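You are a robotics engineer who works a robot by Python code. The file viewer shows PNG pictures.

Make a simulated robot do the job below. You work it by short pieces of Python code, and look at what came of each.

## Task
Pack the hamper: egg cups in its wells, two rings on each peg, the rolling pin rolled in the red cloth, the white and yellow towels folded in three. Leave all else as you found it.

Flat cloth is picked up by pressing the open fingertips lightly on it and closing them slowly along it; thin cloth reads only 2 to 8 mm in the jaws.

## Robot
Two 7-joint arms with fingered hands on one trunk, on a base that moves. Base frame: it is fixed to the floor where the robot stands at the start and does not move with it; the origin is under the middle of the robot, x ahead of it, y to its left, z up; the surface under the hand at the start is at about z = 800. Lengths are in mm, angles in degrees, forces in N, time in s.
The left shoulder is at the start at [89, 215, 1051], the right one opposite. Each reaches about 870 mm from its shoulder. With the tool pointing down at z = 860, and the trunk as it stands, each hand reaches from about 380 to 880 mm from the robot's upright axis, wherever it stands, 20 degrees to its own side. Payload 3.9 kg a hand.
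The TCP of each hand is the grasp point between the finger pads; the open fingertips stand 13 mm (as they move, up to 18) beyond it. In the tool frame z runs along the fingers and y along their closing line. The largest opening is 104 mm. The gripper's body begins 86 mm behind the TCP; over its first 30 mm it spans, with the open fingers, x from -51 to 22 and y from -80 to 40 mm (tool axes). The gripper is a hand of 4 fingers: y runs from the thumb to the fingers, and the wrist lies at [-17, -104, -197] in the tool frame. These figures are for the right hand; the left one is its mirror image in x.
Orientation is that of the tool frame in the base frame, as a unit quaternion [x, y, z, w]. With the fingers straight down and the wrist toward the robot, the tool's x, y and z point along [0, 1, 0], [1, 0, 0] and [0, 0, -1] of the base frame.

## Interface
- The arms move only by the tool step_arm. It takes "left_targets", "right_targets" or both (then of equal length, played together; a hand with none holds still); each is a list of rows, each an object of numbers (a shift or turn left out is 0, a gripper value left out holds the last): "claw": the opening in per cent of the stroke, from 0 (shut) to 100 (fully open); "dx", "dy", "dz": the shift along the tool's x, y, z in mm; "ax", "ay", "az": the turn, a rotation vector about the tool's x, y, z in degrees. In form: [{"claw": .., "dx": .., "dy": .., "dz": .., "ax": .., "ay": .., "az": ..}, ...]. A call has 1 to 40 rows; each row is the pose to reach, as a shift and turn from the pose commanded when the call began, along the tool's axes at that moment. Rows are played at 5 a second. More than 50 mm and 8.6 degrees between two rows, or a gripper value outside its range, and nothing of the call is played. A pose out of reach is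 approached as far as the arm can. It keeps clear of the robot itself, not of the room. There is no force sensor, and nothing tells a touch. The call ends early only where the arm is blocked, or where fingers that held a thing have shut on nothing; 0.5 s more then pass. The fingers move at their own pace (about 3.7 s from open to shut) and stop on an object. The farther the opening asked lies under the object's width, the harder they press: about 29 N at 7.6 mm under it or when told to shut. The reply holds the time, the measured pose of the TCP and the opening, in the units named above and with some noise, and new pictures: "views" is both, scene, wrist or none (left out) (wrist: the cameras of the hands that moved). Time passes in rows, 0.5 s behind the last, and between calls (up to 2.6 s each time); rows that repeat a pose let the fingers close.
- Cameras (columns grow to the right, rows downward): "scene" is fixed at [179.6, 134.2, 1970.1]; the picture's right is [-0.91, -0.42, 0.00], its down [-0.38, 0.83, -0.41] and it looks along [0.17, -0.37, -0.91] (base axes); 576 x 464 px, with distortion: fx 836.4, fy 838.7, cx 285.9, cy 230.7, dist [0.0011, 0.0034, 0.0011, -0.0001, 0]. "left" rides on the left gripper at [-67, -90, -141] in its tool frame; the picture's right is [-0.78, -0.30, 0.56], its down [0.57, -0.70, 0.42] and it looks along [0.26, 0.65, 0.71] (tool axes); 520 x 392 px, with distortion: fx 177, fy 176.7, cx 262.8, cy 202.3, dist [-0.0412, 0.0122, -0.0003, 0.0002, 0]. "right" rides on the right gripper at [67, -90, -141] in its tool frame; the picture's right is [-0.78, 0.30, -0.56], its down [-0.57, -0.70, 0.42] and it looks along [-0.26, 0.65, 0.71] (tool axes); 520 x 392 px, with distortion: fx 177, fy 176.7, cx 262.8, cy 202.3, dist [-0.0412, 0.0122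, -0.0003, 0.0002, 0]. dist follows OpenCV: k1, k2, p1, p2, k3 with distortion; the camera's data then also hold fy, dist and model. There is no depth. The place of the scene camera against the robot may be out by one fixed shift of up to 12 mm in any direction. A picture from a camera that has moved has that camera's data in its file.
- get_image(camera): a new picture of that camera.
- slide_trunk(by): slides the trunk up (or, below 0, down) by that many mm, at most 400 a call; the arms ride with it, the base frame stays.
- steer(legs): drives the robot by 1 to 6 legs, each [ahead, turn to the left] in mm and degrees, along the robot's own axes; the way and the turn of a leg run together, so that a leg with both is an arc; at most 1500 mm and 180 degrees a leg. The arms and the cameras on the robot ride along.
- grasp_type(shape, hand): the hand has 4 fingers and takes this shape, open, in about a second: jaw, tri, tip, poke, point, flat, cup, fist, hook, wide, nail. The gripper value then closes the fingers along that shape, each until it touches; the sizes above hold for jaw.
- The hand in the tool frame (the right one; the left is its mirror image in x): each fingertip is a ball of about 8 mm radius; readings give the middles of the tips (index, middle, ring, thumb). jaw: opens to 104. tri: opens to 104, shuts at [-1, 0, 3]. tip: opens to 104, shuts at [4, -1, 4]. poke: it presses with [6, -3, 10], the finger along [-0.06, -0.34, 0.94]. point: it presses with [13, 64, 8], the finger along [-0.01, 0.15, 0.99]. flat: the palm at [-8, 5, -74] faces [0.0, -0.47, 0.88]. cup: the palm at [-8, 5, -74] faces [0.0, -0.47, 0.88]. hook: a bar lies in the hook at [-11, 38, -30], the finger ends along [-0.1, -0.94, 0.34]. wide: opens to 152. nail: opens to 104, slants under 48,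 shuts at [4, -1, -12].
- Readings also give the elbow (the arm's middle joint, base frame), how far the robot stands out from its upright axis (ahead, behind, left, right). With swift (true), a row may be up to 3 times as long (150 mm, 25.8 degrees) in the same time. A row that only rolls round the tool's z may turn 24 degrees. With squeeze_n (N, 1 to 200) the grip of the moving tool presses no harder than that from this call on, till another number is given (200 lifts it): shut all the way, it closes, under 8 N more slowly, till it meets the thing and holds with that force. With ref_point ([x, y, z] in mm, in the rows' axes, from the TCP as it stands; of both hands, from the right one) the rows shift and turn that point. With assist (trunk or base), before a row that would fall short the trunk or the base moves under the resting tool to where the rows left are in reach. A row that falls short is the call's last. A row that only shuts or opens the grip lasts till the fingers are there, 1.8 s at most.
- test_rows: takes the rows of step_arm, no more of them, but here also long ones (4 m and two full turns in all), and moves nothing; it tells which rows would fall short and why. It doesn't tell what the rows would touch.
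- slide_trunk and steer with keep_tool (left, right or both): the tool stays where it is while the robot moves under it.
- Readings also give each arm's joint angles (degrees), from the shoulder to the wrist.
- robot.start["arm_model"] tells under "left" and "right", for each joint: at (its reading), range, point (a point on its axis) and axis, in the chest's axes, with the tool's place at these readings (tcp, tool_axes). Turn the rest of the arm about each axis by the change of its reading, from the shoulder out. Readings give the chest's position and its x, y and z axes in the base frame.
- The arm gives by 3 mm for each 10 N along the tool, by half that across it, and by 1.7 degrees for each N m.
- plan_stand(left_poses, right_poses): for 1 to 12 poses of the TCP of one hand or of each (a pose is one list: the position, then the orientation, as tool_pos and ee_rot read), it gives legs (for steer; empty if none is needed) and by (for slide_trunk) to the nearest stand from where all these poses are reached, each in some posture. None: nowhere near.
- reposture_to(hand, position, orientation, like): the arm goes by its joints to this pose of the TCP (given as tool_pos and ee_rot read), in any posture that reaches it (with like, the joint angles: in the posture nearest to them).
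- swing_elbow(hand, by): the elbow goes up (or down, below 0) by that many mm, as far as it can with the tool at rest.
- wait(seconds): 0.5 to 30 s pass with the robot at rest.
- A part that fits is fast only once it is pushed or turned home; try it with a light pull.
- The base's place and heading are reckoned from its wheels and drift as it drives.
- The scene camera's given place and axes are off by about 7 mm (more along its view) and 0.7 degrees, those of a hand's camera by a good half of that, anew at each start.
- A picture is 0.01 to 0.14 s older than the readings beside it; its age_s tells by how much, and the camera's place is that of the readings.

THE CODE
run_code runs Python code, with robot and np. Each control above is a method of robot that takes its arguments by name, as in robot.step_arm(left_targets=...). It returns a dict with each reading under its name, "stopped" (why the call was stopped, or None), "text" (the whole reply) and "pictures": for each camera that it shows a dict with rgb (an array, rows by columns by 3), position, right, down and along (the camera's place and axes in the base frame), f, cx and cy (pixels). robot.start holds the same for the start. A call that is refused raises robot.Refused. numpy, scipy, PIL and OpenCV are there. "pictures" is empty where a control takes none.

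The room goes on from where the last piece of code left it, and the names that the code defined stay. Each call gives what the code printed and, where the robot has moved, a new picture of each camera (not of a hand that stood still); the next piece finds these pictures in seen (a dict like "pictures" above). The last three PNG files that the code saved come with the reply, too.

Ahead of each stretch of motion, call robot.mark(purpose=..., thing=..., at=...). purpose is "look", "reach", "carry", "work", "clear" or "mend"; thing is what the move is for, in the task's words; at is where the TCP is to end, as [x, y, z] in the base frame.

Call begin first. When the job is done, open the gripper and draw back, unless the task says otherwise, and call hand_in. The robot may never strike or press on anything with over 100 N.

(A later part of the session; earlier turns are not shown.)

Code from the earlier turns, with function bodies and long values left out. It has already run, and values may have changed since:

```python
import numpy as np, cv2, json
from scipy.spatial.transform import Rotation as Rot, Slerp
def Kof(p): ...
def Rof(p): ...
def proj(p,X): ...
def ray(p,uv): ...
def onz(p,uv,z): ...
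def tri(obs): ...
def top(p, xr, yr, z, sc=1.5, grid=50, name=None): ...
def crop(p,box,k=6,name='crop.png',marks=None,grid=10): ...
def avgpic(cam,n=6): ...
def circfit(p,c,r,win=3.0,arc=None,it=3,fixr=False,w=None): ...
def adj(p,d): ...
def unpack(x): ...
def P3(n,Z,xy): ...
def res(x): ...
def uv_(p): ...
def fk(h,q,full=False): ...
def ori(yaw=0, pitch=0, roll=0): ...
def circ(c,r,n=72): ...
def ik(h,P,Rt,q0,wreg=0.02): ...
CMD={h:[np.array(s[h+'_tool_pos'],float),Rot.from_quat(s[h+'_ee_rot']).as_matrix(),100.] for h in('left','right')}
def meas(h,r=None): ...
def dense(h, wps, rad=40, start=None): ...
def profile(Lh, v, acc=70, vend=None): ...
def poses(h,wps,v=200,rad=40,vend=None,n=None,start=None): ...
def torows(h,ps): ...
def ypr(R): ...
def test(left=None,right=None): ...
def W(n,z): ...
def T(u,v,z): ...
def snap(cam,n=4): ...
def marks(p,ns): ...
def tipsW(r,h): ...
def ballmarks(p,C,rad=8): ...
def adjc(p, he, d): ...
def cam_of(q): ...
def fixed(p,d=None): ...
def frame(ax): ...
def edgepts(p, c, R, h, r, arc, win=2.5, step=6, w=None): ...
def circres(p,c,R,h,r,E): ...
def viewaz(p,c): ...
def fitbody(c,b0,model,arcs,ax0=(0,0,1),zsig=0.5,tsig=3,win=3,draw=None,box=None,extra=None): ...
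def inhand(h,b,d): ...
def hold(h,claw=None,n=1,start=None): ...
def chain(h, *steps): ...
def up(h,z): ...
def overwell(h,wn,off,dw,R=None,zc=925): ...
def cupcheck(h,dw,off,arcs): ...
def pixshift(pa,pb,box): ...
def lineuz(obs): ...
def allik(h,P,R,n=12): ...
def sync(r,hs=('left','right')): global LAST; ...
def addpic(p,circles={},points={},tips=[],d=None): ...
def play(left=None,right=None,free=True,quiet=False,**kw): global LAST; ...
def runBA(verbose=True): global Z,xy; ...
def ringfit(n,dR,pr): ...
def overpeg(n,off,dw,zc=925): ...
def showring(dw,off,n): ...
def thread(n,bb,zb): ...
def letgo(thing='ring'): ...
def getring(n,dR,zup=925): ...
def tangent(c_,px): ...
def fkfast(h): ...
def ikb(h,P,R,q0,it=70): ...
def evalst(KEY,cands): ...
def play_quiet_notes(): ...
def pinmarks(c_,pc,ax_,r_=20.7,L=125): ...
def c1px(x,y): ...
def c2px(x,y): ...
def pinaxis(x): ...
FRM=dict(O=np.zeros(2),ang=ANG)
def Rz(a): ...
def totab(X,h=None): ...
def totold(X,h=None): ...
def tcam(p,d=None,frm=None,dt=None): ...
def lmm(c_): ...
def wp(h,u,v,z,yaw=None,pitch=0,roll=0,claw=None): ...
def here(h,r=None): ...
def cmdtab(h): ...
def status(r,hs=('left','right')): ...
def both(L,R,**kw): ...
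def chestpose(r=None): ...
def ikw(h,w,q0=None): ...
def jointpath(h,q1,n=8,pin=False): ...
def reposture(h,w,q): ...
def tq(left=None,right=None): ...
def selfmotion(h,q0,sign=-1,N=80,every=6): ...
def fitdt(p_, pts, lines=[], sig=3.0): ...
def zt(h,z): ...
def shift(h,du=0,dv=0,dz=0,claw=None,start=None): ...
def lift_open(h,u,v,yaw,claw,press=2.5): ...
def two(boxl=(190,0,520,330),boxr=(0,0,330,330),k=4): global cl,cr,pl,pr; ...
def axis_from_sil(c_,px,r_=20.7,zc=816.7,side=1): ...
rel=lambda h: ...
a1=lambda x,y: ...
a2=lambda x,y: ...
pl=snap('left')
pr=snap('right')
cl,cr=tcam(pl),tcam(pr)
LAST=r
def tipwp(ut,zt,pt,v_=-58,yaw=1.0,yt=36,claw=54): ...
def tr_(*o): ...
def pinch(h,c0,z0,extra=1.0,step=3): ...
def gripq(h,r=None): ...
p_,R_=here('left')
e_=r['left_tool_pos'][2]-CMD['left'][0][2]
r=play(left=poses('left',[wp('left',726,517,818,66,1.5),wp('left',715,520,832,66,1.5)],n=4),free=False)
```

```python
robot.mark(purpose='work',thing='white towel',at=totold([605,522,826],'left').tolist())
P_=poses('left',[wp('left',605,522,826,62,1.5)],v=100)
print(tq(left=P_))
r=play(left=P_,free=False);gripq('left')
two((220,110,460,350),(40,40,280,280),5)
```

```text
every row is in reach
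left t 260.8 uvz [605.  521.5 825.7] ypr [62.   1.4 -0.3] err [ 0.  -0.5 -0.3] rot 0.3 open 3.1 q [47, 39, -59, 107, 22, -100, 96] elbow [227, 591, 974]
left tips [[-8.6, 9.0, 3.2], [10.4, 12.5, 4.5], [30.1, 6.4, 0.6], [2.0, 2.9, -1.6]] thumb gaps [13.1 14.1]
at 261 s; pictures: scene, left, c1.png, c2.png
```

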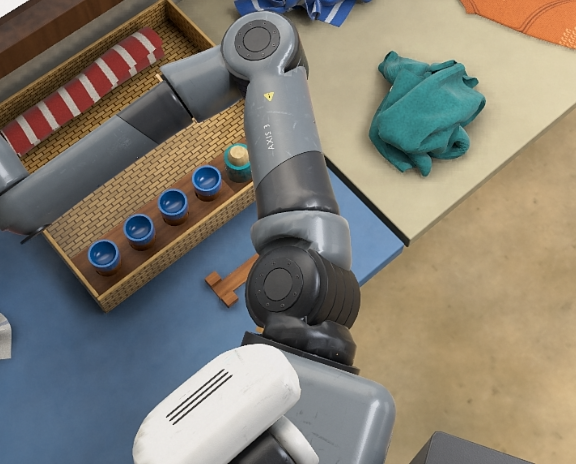

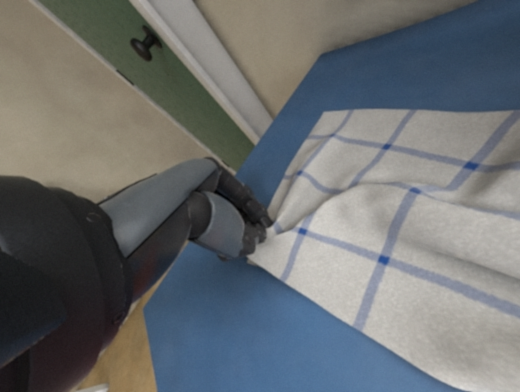

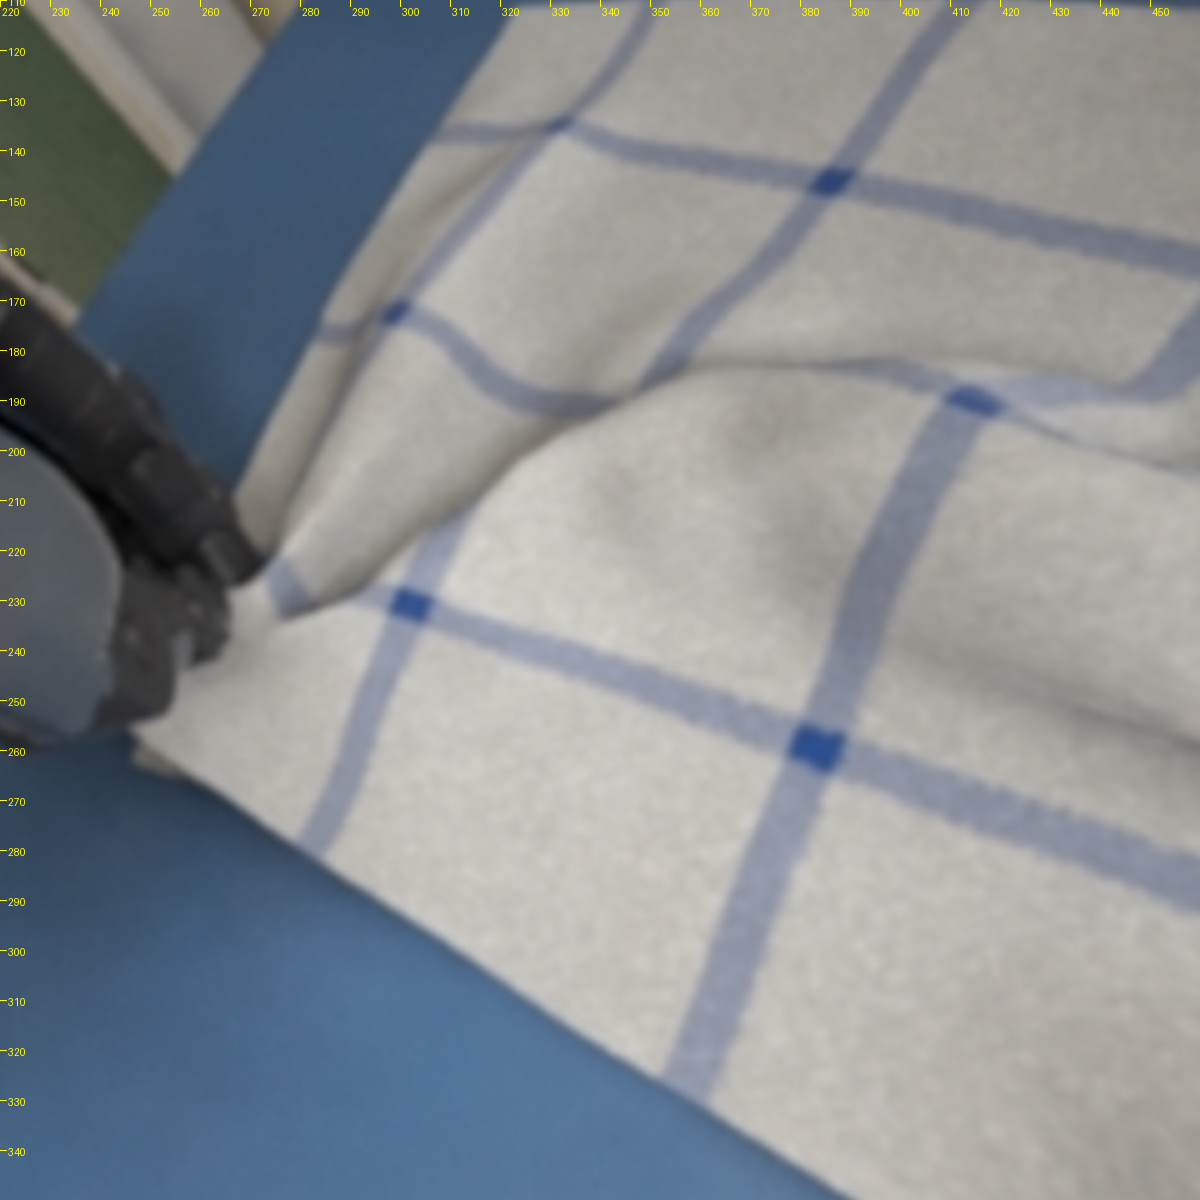

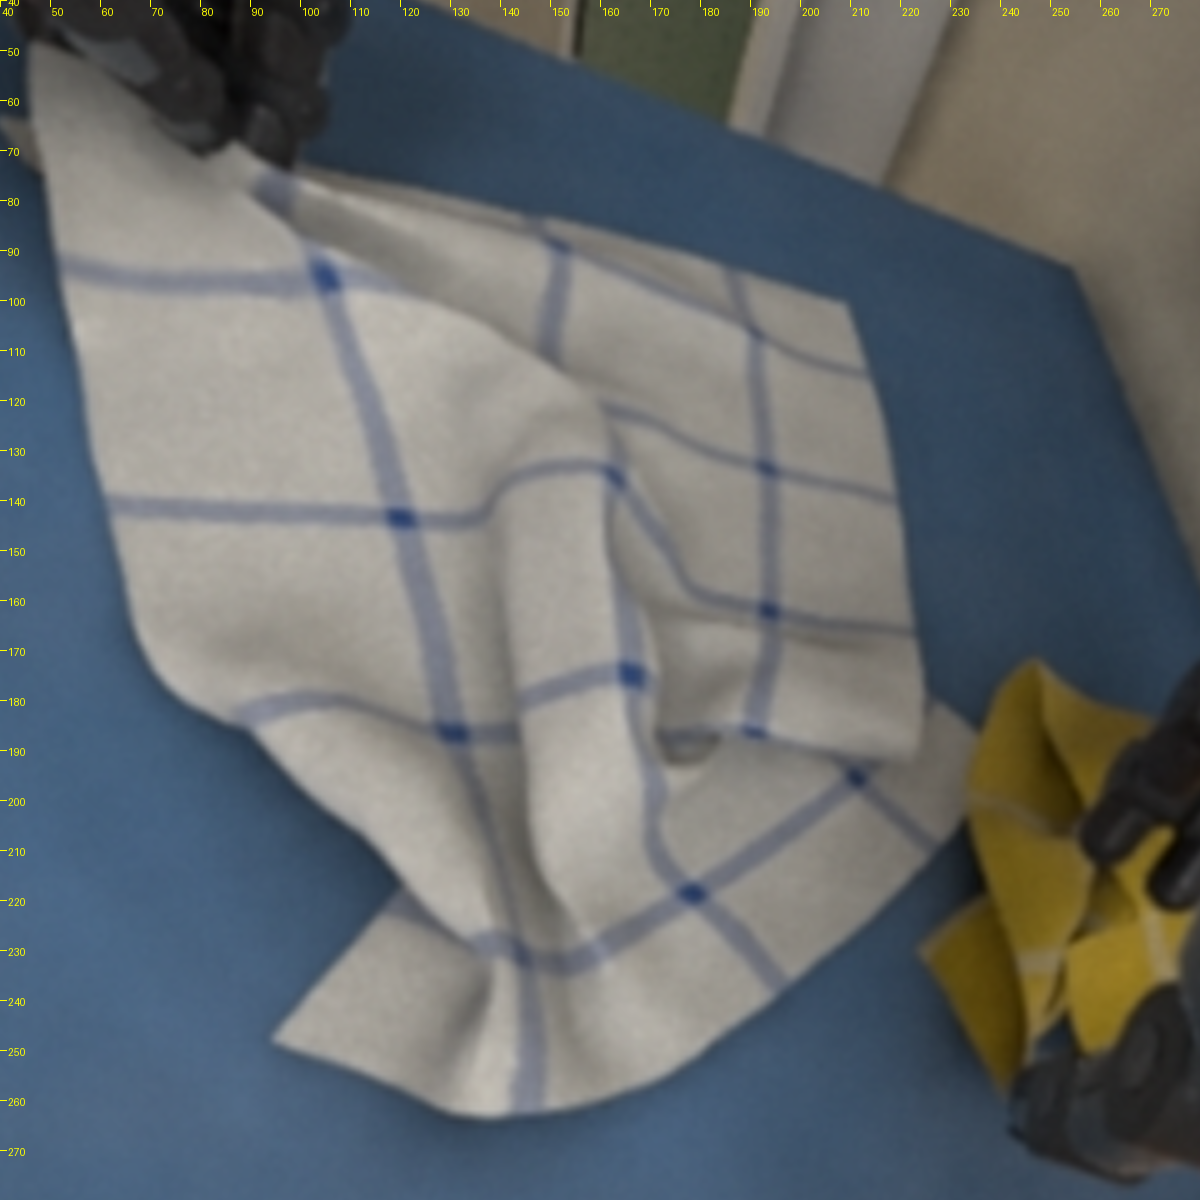

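```python
VW8=(pl,pr)
Cc=tr_((cr,(209,100.5)),(cl,(323,111.5)))
tr_((cr,(186.5,93)),(cl,(307.5,136)))
tr_((cr,(213.5,115)),(cl,(350.5,110.5)))
tr_((cr,(219,139.5)),(cl,(413,110)))
tr_((cr,(191,107)),(cl,(333,134.5)))
tr_((cr,(193,133.5)),(cl,(386,146)))
tr_((cr,(152,89)),(cl,(299,172.5)))
tr_((cr,(147,83.5)),(cl,(283.5,176)))
tr_((cr,(105,94.5)),(cl,(302,231)))
tr_((cr,(120,143.5)),(cl,(383,259.5)))
tr_((cr,(95,76.5)),(cl,(276,226)))
top(cl,(540,900),(300,640),798,2.5,name='c1.png');top(cr,(540,900),(200,640),798,2.5,name='c2.png')
```

```text
[811.1 590.  787.7] [2.7 2.7]
[758.9 583.6 792.9] [3. 3.]
[812.6 546.6 786.9] [2.8 2.8]
[806.  472.5 791.7] [3. 3.]
[760.8 541.3 796.6] [2. 2.]
[755.4 477.1 791.6] [1.9 1.9]
[692.2 544.6 808.3] [2.5 2.5]
[689.1 581.9 789.3] [2.3 2.3]
[631.4 491.4 819.6] [1.7 1.7]
[645.6 430.9 795.1] [1.4 1.4]
[622.1 516.3 823.8] [1.4 1.4]
at 261 s; pictures: c1.png, c2.png
```

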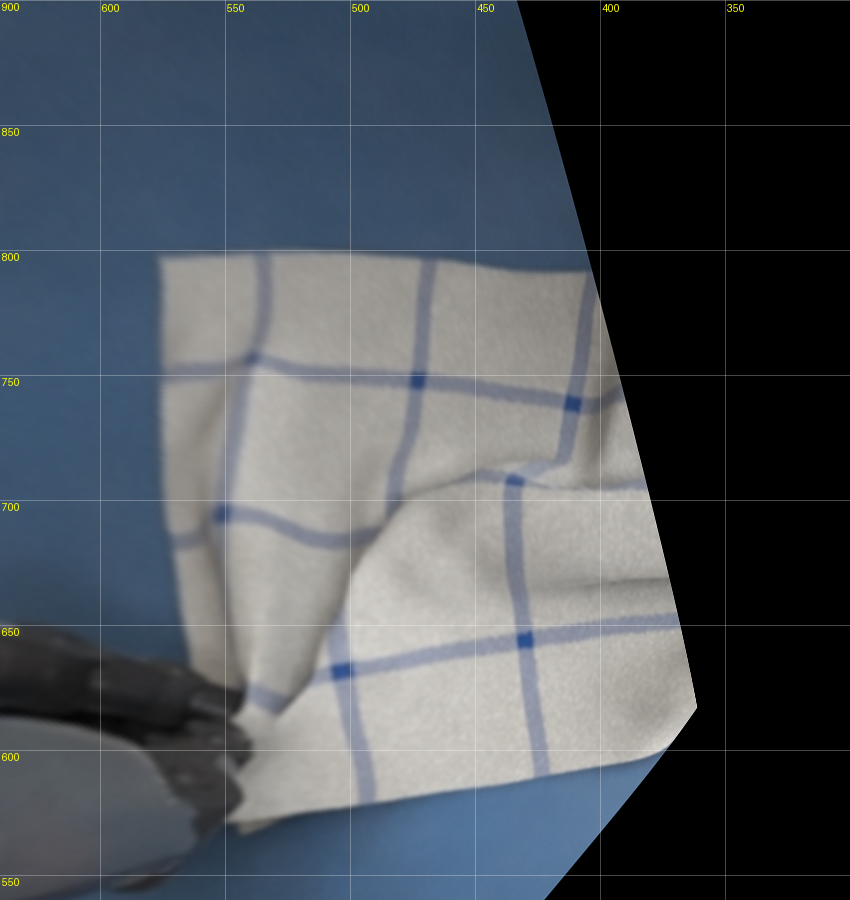

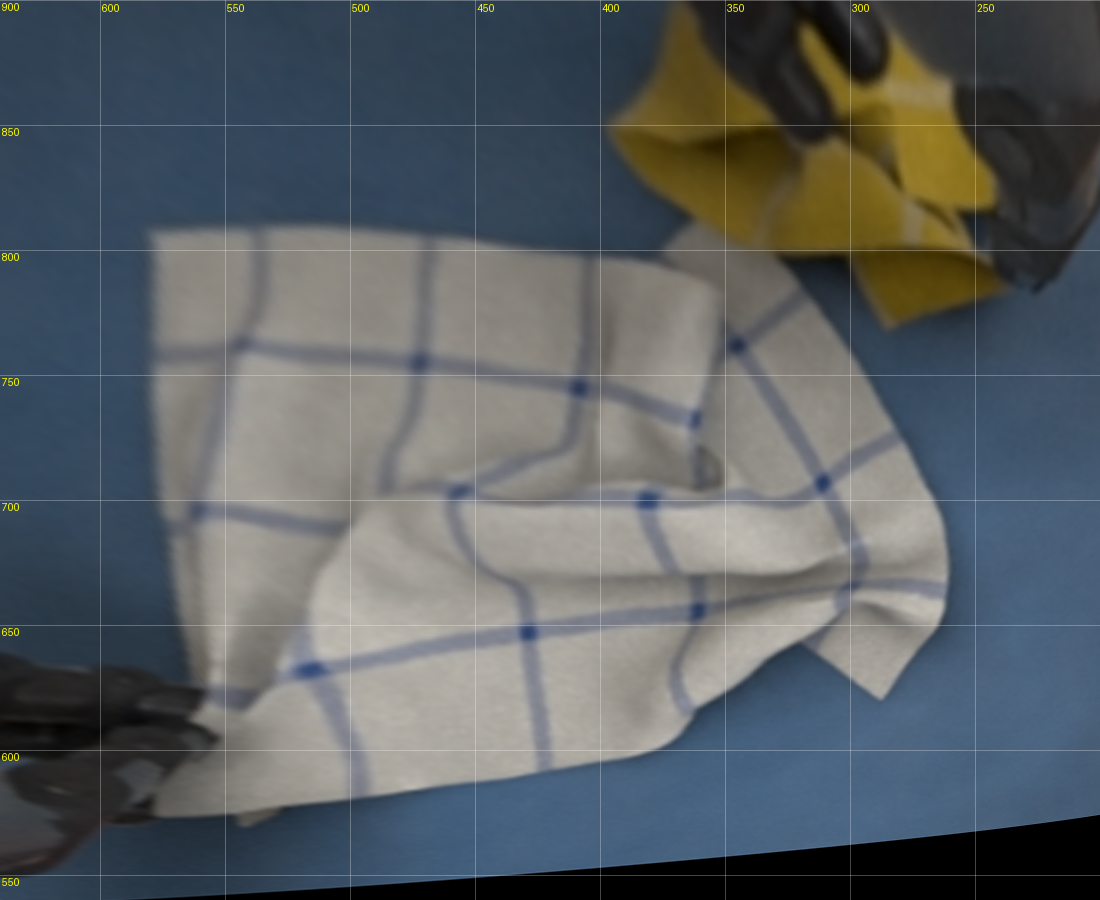

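```python
for w_ in [(774,528,811,98,0),(774,528,811,90,0),(774,528,811,82,0),(734,520,811,95,0),(734,520,811,88,0),(720,500,811,90,0)]:
    print('R',w_,*ikw('right',wp('right',*w_)))
for w_ in [(565,515,826,62,1.5),(550,495,826,62,1.5)]:
    print('L',w_,*ikw('left',wp('left',*w_)))
R_=poses('right',[wp('right',775,420,890,80,0),wp('right',774,528,845,92,0),wp('right',774,528,811,92,0)])
print(tq(right=R_))
def camgap(a_,b_):
    cL=totab(a_[0]+a_[1]@[-67,-90,-141]);cR=totab(b_[0]+b_[1]@[67,-90,-141]);return np.linalg.norm(cL-cR).round(),cL.round(),cR.round()
print(camgap(CMD['left'],R_[-1]))
```

```text
R (774, 528, 811, 98, 0) [ 81.   5. -51.  17.  92. -59. -53.] -5.0 [ 534.  194. 1080.]
R (774, 528, 811, 90, 0) [ 79.   6. -52.  21.  88. -55. -42.] -4.0 [ 539.  187. 1075.]
R (774, 528, 811, 82, 0) [ 73.  15. -58.  41.  80. -52. -20.] 15.0 [ 565.  146. 1052.]
R (734, 520, 811, 95, 0) [ 70.  19. -57.  53.  83. -56. -28.] 19.0 [ 576.  120. 1041.]
R (734, 520, 811, 88, 0) [ 69.  22. -60.  59.  78. -53. -15.] 22.0 [ 582.  107. 1038.]
R (720, 500, 811, 90, 0) [ 66.  27. -60.  69.  77. -53. -13.] 27.0 [ 591.   77. 1031.]
L (565, 515, 826, 62, 1.5) [  48.   47.  -63.  117.   25. -101.  103.] 14.0 [202. 614. 994.]
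L (550, 495, 826, 62, 1.5) [  45.   45.  -63.  120.   23. -105.  103.] 10.0 [198. 608. 980.]
right hand would fall short: row 10 (row 10: the arm is stretched; short by 14.0 mm and 0.0 degrees; the last pose is in reach with the trunk moved by -50.0 mm; with assist the robot looks for a place from which the rows are in reach)
(np.float64(99.0), array([619., 411., 967.]), array([714., 436., 954.]))
at 261 s; pictures: scene
```

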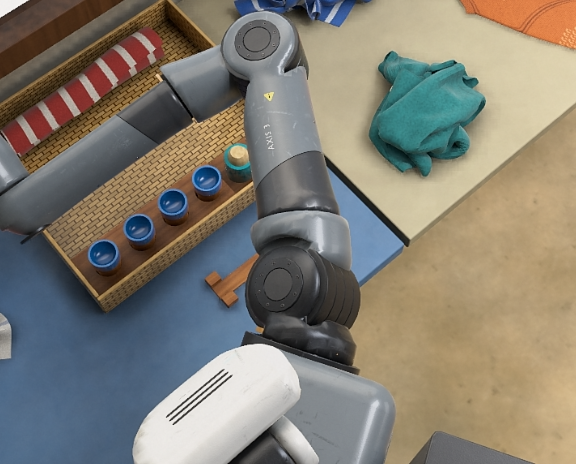

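```python
robot.mark(purpose='reach',thing='white towel',at=totold([738,526,835],'right').tolist())
R_=poses('right',[wp('right',760,400,895,75,0),wp('right',740,515,860,90,0),wp('right',739,522,835,90,0)],v=200,rad=30)
L_=poses('left',[wp('left',570,521,824,62,1.5)],n=5)
print(len(R_),tq(left=L_,right=R_),camgap(L_[-1],R_[-1]))
r=play(left=L_,right=R_,free=False);gripq('left')
two((220,80,460,320),(60,100,320,340),4)
```

```text
10 every row is in reach (np.float64(95.0), array([584., 410., 965.]), array([676., 432., 978.]))
left t 263.3 uvz [570.3 520.4 823.9] ypr [62.   1.4 -0.3] err [ 0.3 -0.6 -0.1] rot 0.3 open 3.1 q [43, 43, -58, 114, 20, -102, 97] elbow [198, 600, 968]
right t 263.3 uvz [738.6 522.4 834. ] ypr [90.1  0.1 -0.1] err [-0.4  0.4 -1. ] rot 0.2 open 46.0 q [76, 25, -69, 57, 91, -50, -18] elbow [591, 111, 1076]
left tips [[-8.6, 9.0, 3.2], [10.4, 12.5, 4.5], [30.1, 6.4, 0.6], [2.0, 2.9, -1.6]] thumb gaps [13.1 14.1]
at 263 s; pictures: scene, right, left, c1.png, c2.png
```

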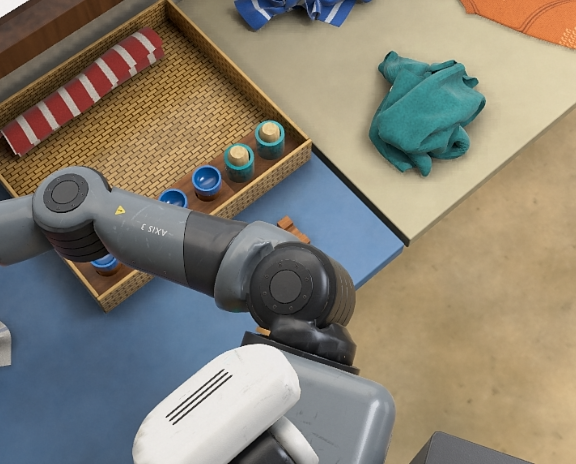

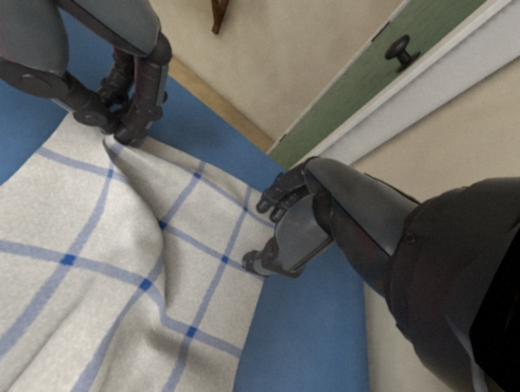

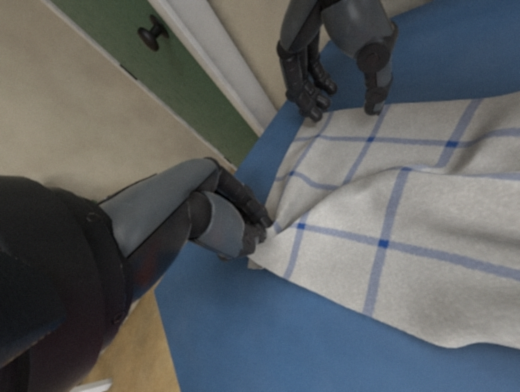

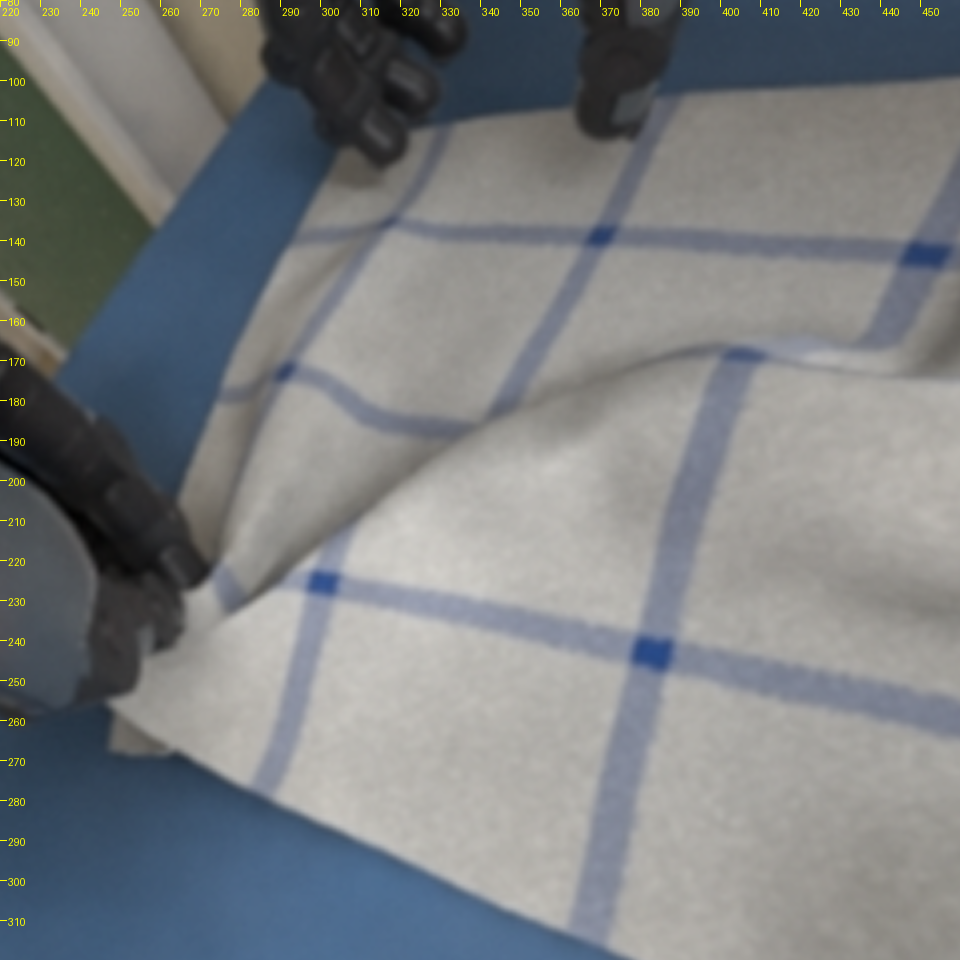

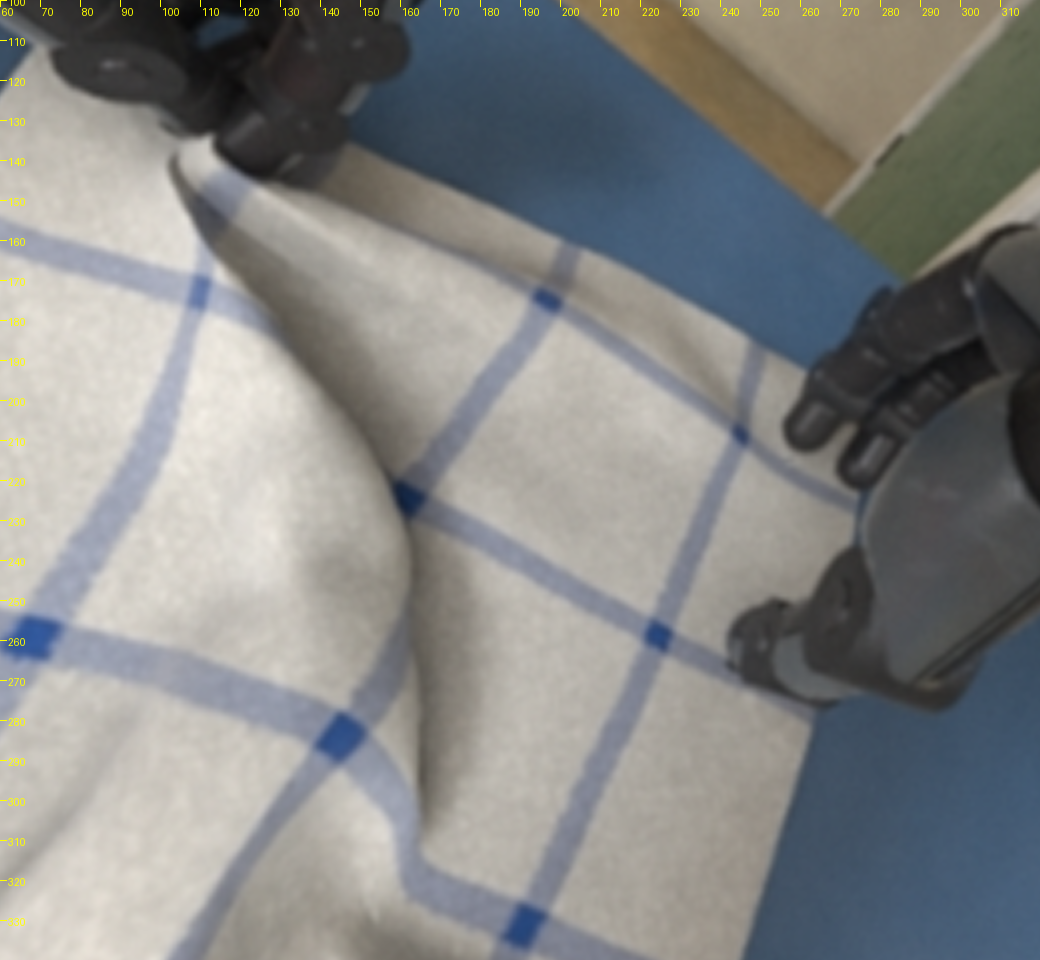

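```python
VW9=(pl,pr)
for z_ in (797,800.5):
    print(z_,onz(cr,[(249.5,184.5),(262,192),(245,208),(224.5,258.5),(263,279),(246,338),(191,331)],z_).round(1).tolist())
print(onz(cl,[(293,140),(318,135.5),(370,139),(389,103.5),(332,111)],797).round(1).tolist())
p_,R_=here('right');print((p_+np.array(LAST['right_fingertips'])@R_.T).round(1))
print(onz(cr,[(277,227),(264,277)],799))
```

```text
797 [[711.5, 601.7, 797.0], [732.9, 604.8, 797.0], [721.1, 563.5, 797.0], [725.9, 494.4, 797.0], [777.0, 496.3, 797.0], [778.5, 439.8, 797.0], [727.2, 428.7, 797.0]]
800.5 [[710.8, 598.3, 800.5], [731.8, 601.3, 800.5], [720.2, 560.9, 800.5], [724.9, 493.2, 800.5], [775.0, 495.0, 800.5], [776.5, 439.6, 800.5], [726.1, 428.7, 800.5]]
[[706.3, 592.9, 797.0], [718.0, 556.1, 797.0], [719.3, 490.0, 797.0], [769.5, 492.5, 797.0], [760.7, 559.2, 797.0]]
[[728.5 552.8 829.8]
 [749.9 553.2 830.7]
 [770.8 553.9 833.9]
 [738.6 490.6 831.2]]
[[772.7082956  566.90322608 799.        ]
 [776.33068896 498.12156745 799.        ]]
at 263 s; pictures: none, as the robot has not moved
```

```python
for yw in (92,88,84):
    w_=wp('right',742,551,809,yw,1)
    print(yw,*ikw('right',w_),tq(right=poses('right',[w_])))
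```

```text
92 [ 76.   9. -55.  33.  85. -54. -34.] 8.0 [ 547.  172. 1058.] every row is in reach
88 [ 74.  12. -58.  41.  82. -51. -24.] 12.0 [ 557.  157. 1051.] every row is in reach
84 [ 73.  14. -60.  46.  79. -50. -16.] 14.0 [ 563.  147. 1048.] every row is in reach
at 263 s; pictures: scene
```

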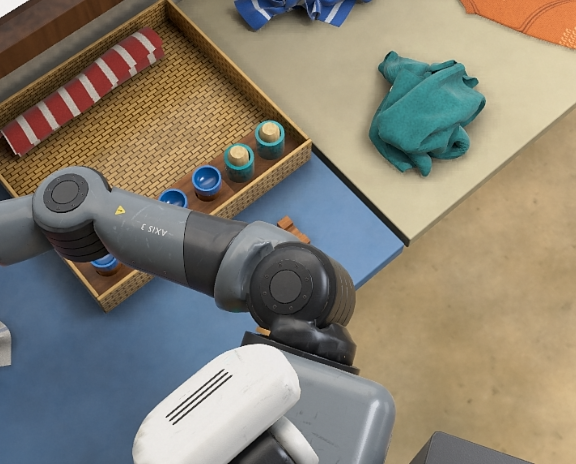

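```python
robot.mark(purpose='reach',thing='white towel',at=totold([742,550,811],'right').tolist())
r=play(right=chain('right',('go',[wp('right',742,549,822,92,0.5),wp('right',742,550,811.5,92,0.5)],dict(n=4,rad=8))),free=False)
two((260,70,400,210),(190,140,330,290),7)
p_,R_=here('right');print((p_+np.array(LAST['right_fingertips'])@R_.T).round(1))
```

```text
right t 264.4 uvz [741.3 550.2 813.4] ypr [92.3  0.4 -0.2] err [-0.7  0.2  1.9] rot 0.4 open 46.4 q [79, 10, -65, 33, 96, -52, -34] elbow [552, 172, 1072]
[[730.1 580.3 809.3]
 [751.4 581.5 810.2]
 [772.3 583.  813.5]
 [742.6 518.5 810.5]]
at 264 s; pictures: scene, right, c1.png, c2.png
```

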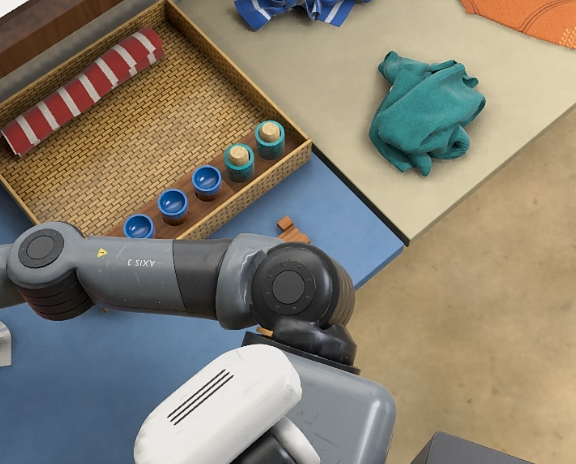

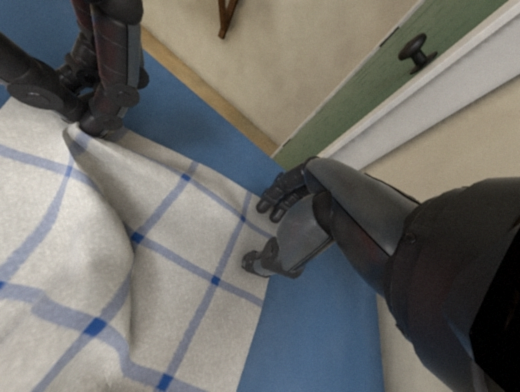

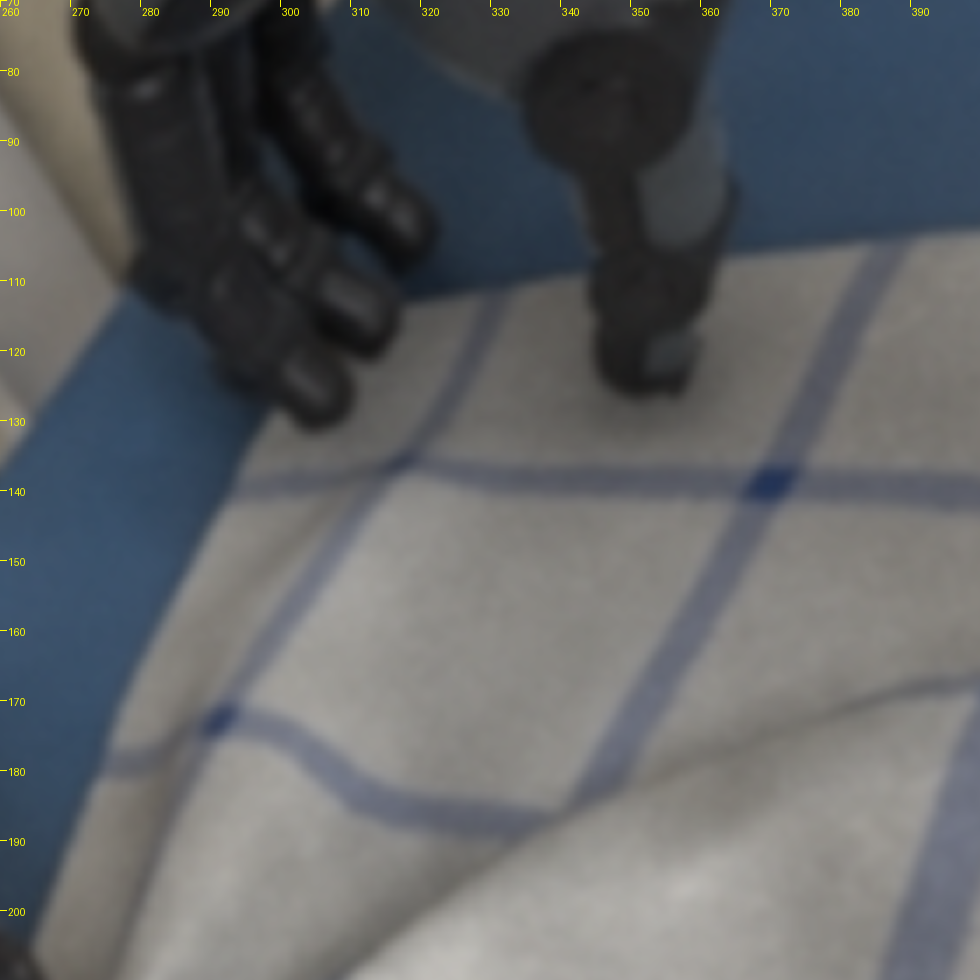

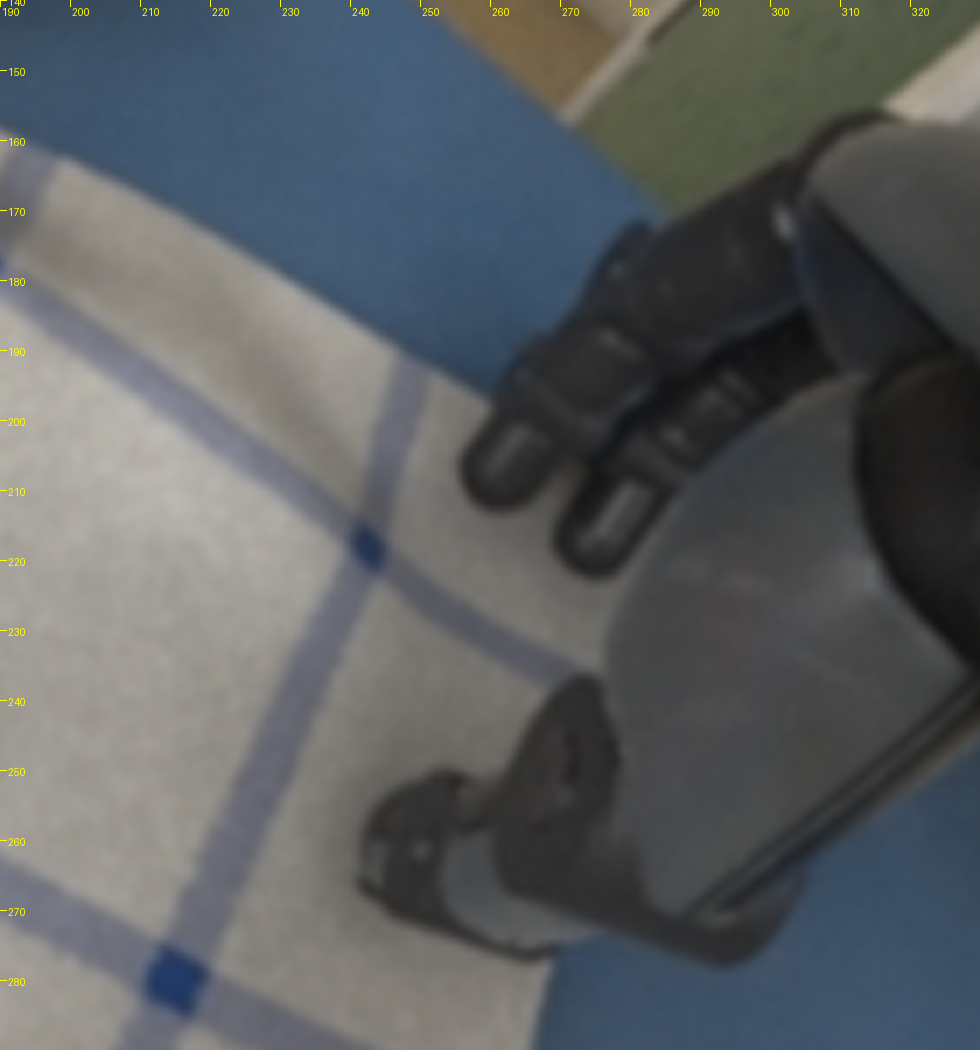

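```python
robot.mark(purpose='work',thing='white towel',at=totold([742,550,810],'right').tolist())
r=play(right=pinch('right',45,811.0),free=False);gripq('right')
two((260,70,400,210),(190,140,330,290),7)
```

```text
right t 269.0 uvz [742.1 550.6 812.4] ypr [92.2  0.6 -0.2] err [0.1 0.6 2.4] rot 0.3 open 6.6 q [79, 10, -65, 33, 96, -52, -34] elbow [551, 173, 1072]
right tips [[7.9, 11.3, 2.5], [-10.7, 11.4, 2.4], [-30.4, 5.7, 0.0], [-1.1, -1.7, -0.4]] thumb gaps [16.1 16.5]
at 269 s; pictures: scene, right, c1.png, c2.png
```

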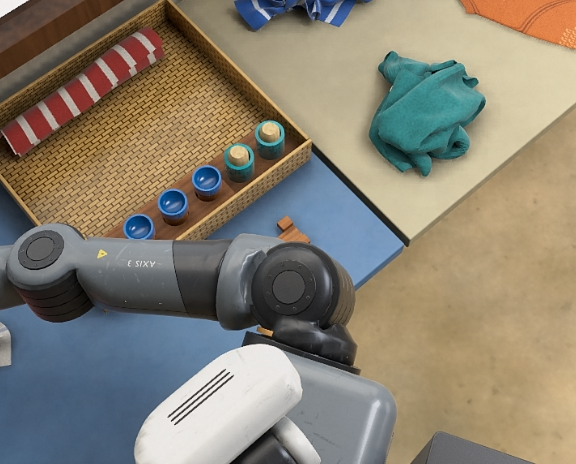

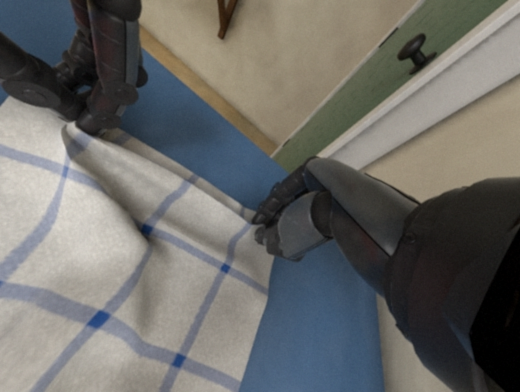

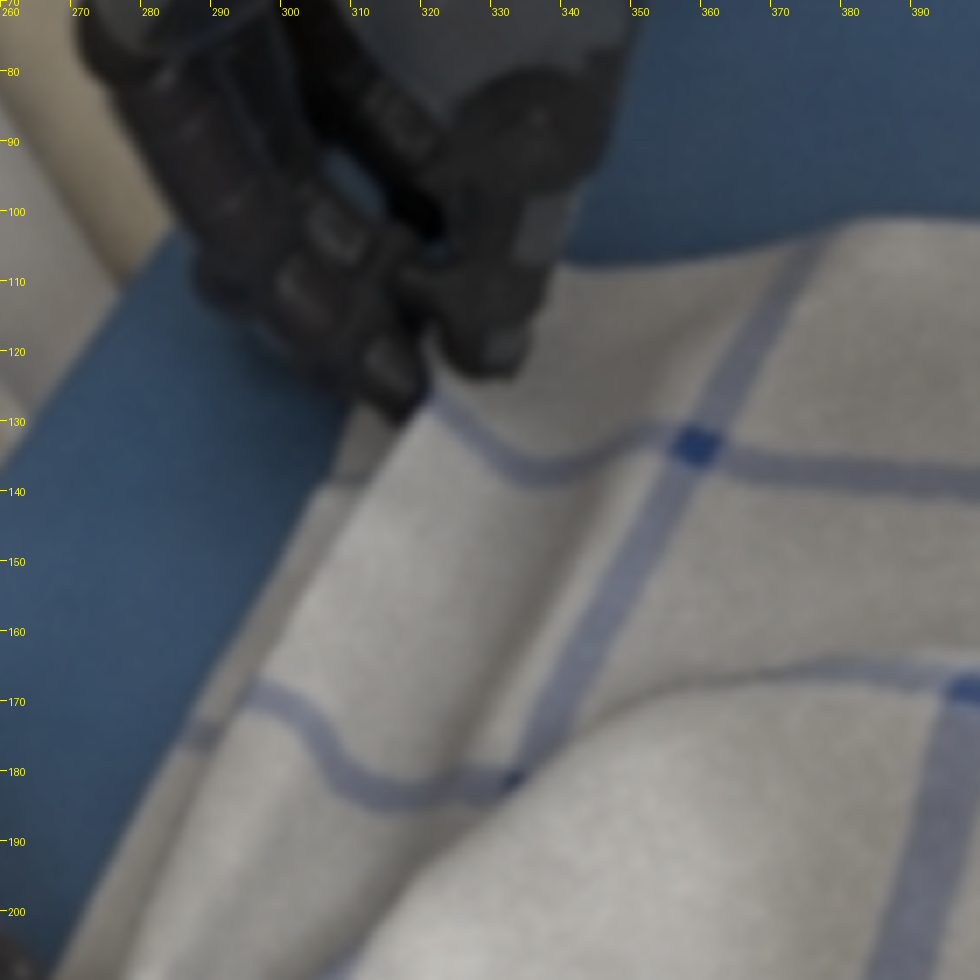

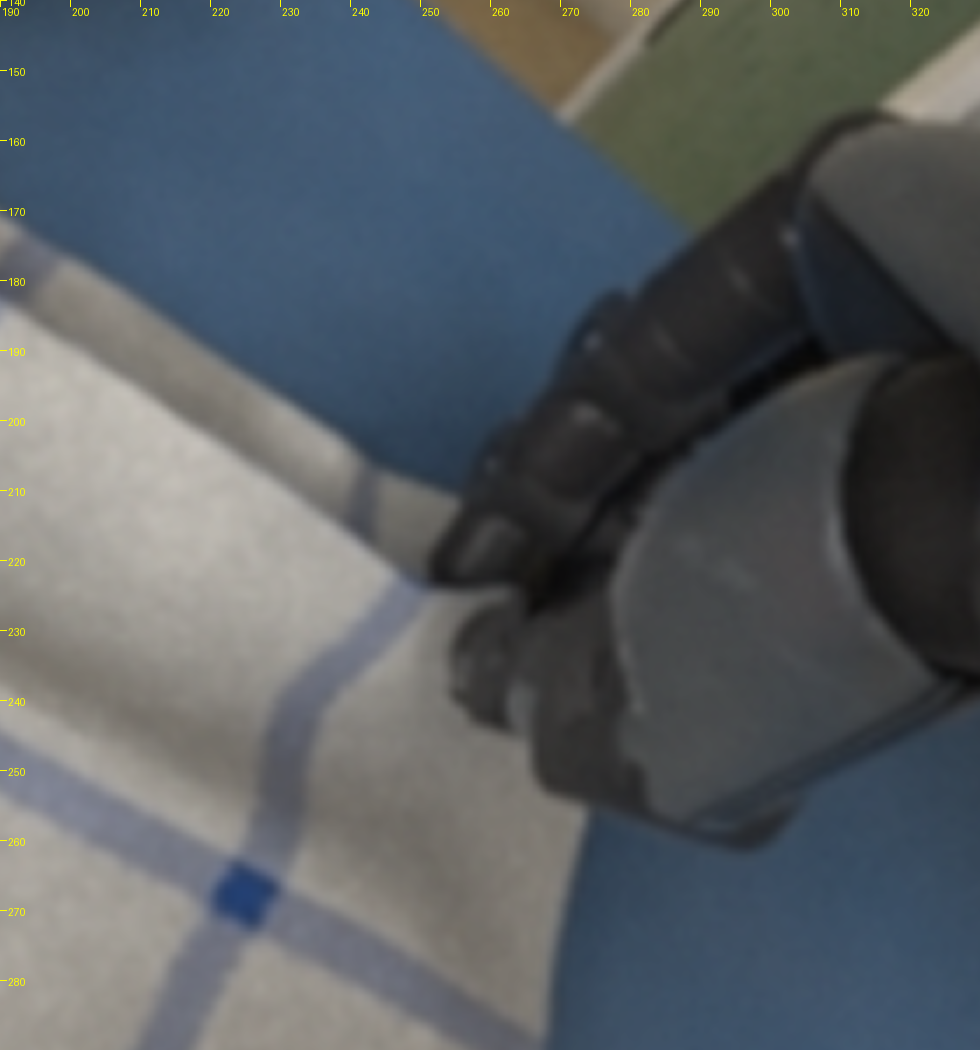

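```python
def pairstate():
    a=cmdtab('left');b=cmdtab('right');d=a-b;psi=np.degrees(np.arctan2(-d[0],d[1]));c=(a+b)/2
    yl=ypr(Rz(FRM['ang']).T@CMD['left'][1]);yr=ypr(Rz(FRM['ang']).T@CMD['right'][1])
    return dict(u=c[0],v=c[1],z=c[2],psi=psi,d=np.hypot(d[0],d[1]),dz=d[2],tl=yl[0]-psi,tr=yr[0]-psi,pl=yl[1],pr=yr[1],cl=CMD['left'][2],cr=CMD['right'][2])
def pairpose(s_):
    a=np.radians(s_['psi']);e=np.array([-np.sin(a),np.cos(a)])*s_['d']/2
    return (wp('left',s_['u']+e[0],s_['v']+e[1],s_['z']+s_['dz']/2,s_['psi']+s_['tl'],s_['pl'],claw=s_['cl']),
            wp('right',s_['u']-e[0],s_['v']-e[1],s_['z']-s_['dz']/2,s_['psi']+s_['tr'],s_['pr'],claw=s_['cr']))
def pairpath(keys,v=150,smooth=25,start=None,n=None):
    from scipy.ndimage import gaussian_filter1d
    Ss=[start or pairstate()]
    for k_ in keys:
        k_=dict(k_)
        if 'p' in k_: k_['pl']=k_['pr']=k_.pop('p')
        if 'c' in k_: k_['cl']=k_['cr']=k_.pop('c')
        Ss.append({**Ss[-1],**k_})
    names=list(Ss[0]);A=np.array([[s_[k] for k in names] for s_ in Ss],float);PP=[pairpose(s_) for s_ in Ss]
    seg=[max(max(np.linalg.norm(PP[i+1][j][0]-PP[i][j][0]),5.2*np.degrees(Rot.from_matrix(PP[i+1][j][1]@PP[i][j][1].T).magnitude())) for j in(0,1))+0.5 for i in range(len(Ss)-1)]
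    cs=np.r_[0,np.cumsum(seg)];t=np.linspace(0,cs[-1],int(cs[-1])+20);D=np.stack([np.interp(t,cs,A[:,k]) for k in range(A.shape[1])],1)
    if smooth and len(Ss)>2:
        m=len(t)-1;E=np.concatenate([2*D[0]-D[:0:-1],D,2*D[-1]-D[-2::-1]]);D=gaussian_filter1d(E,smooth/2.5/(t[1]-t[0]),axis=0)[m:2*m+1]
    Tn,xn,n0=profile(cs[-1],v,vend=None);n=n or n0
    ss=np.clip(np.interp(np.arange(1,n+1)/n,Tn,xn)*cs[-1],0,cs[-1])
    out=[pairpose(dict(zip(names,[np.interp(x,t,D[:,k]) for k in range(D.shape[1])]))) for x in ss]
    return dict(left=[o[0] for o in out],right=[o[1] for o in out])
print({k:round(float(v_),1) for k,v_ in pairstate().items()})
PP_=pairpath([dict(u=660,v=515,z=870,psi=92,dz=3,tl=-28,tr=-2),dict(u=665,v=440,z=1030,psi=62,dz=0,tl=-15,tr=10,p=4,d=176),dict(u=665,v=385,z=1200,psi=32,tl=-12,tr=12,p=12)],v=150,smooth=50)
print(len(PP_['left']),tq(**PP_));print([camgap(a_,b_)[0] for a_,b_ in zip(PP_['left'],PP_['right'])])
print(ikw('left',PP_['left'][-1]),ikw('right',PP_['right'][-1]))
```

```text
{'u': 656.0, 'v': 535.5, 'z': 817.0, 'psi': 99.6, 'd': 174.4, 'dz': 14.0, 'tl': -37.6, 'tr': -7.6, 'pl': 1.5, 'pr': 0.5, 'cl': 0.0, 'cr': 0.0}
18 every row is in reach
[np.float64(107.0), np.float64(103.0), np.float64(99.0), np.float64(96.0), np.float64(95.0), np.float64(95.0), np.float64(94.0), np.float64(94.0), np.float64(94.0), np.float64(94.0), np.float64(95.0), np.float64(96.0), np.float64(97.0), np.float64(97.0), np.float64(98.0), np.float64(98.0), np.float64(99.0), np.float64(99.0)]
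(array([102.,  65., -63., 115.,  75., -81.,  66.]), np.float64(34.0), array([ 205.,  618., 1251.])) (array([ 92.,  78., -55., 117.,  80., -75.,  51.]), np.float64(40.0), array([ 581., -119., 1227.]))
at 269 s; pictures: scene
```

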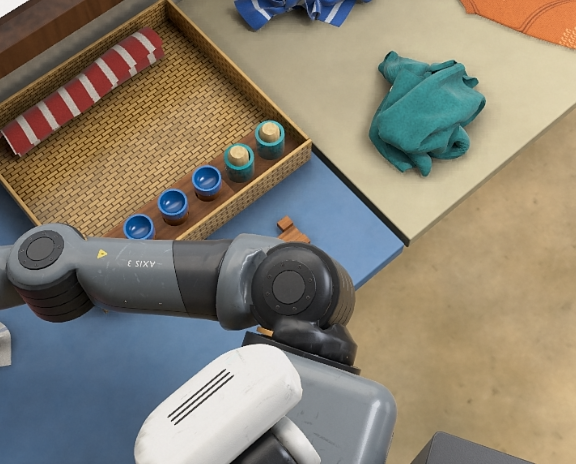

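```python
PP_=pairpath([dict(u=660,v=515,z=870,psi=92,dz=0,tl=-28,tr=-2),dict(u=665,v=440,z=1030,psi=62,dz=-4,tl=-15,tr=10,p=4,d=176),dict(u=665,v=385,z=1200,psi=32,tl=-11,tr=11,p=10)],v=140,smooth=50)
robot.mark(purpose='carry',thing='white towel',at=PP_['right'][-1][0].tolist())
r=play(**PP_,free=False);gripq('left');gripq('right')
two((180,40,520,392),(0,40,340,392),3)
```

```text
left t 273.2 uvz [ 618.6  459.4 1197.7] ypr [21.  10.1  0. ] err [ 0.2 -0.2 -0.3] rot 0.1 open 2.7 q [86, 52, -42, 112, 64, -97, 61] elbow [258, 616, 1180]
right t 273.2 uvz [ 711.1  310.3 1201. ] ypr [43.1 10.3  0.2] err [-0.6 -0.1 -1. ] rot 0.4 open 5.9 q [96, 78, -59, 116, 83, -75, 52] elbow [579, -117, 1238]
left tips [[-7.0, 6.7, 3.1], [10.4, 12.5, 4.5], [30.6, 5.6, 1.7], [2.8, 3.0, -2.7]] thumb gaps [12.  14.1]
right tips [[7.9, 11.3, 2.5], [-10.7, 11.4, 2.4], [-30.4, 5.7, 0.0], [-0.7, -2.2, -0.5]] thumb gaps [16.3 17.1]
at 274 s; pictures: scene, right, left, c1.png, c2.png
```

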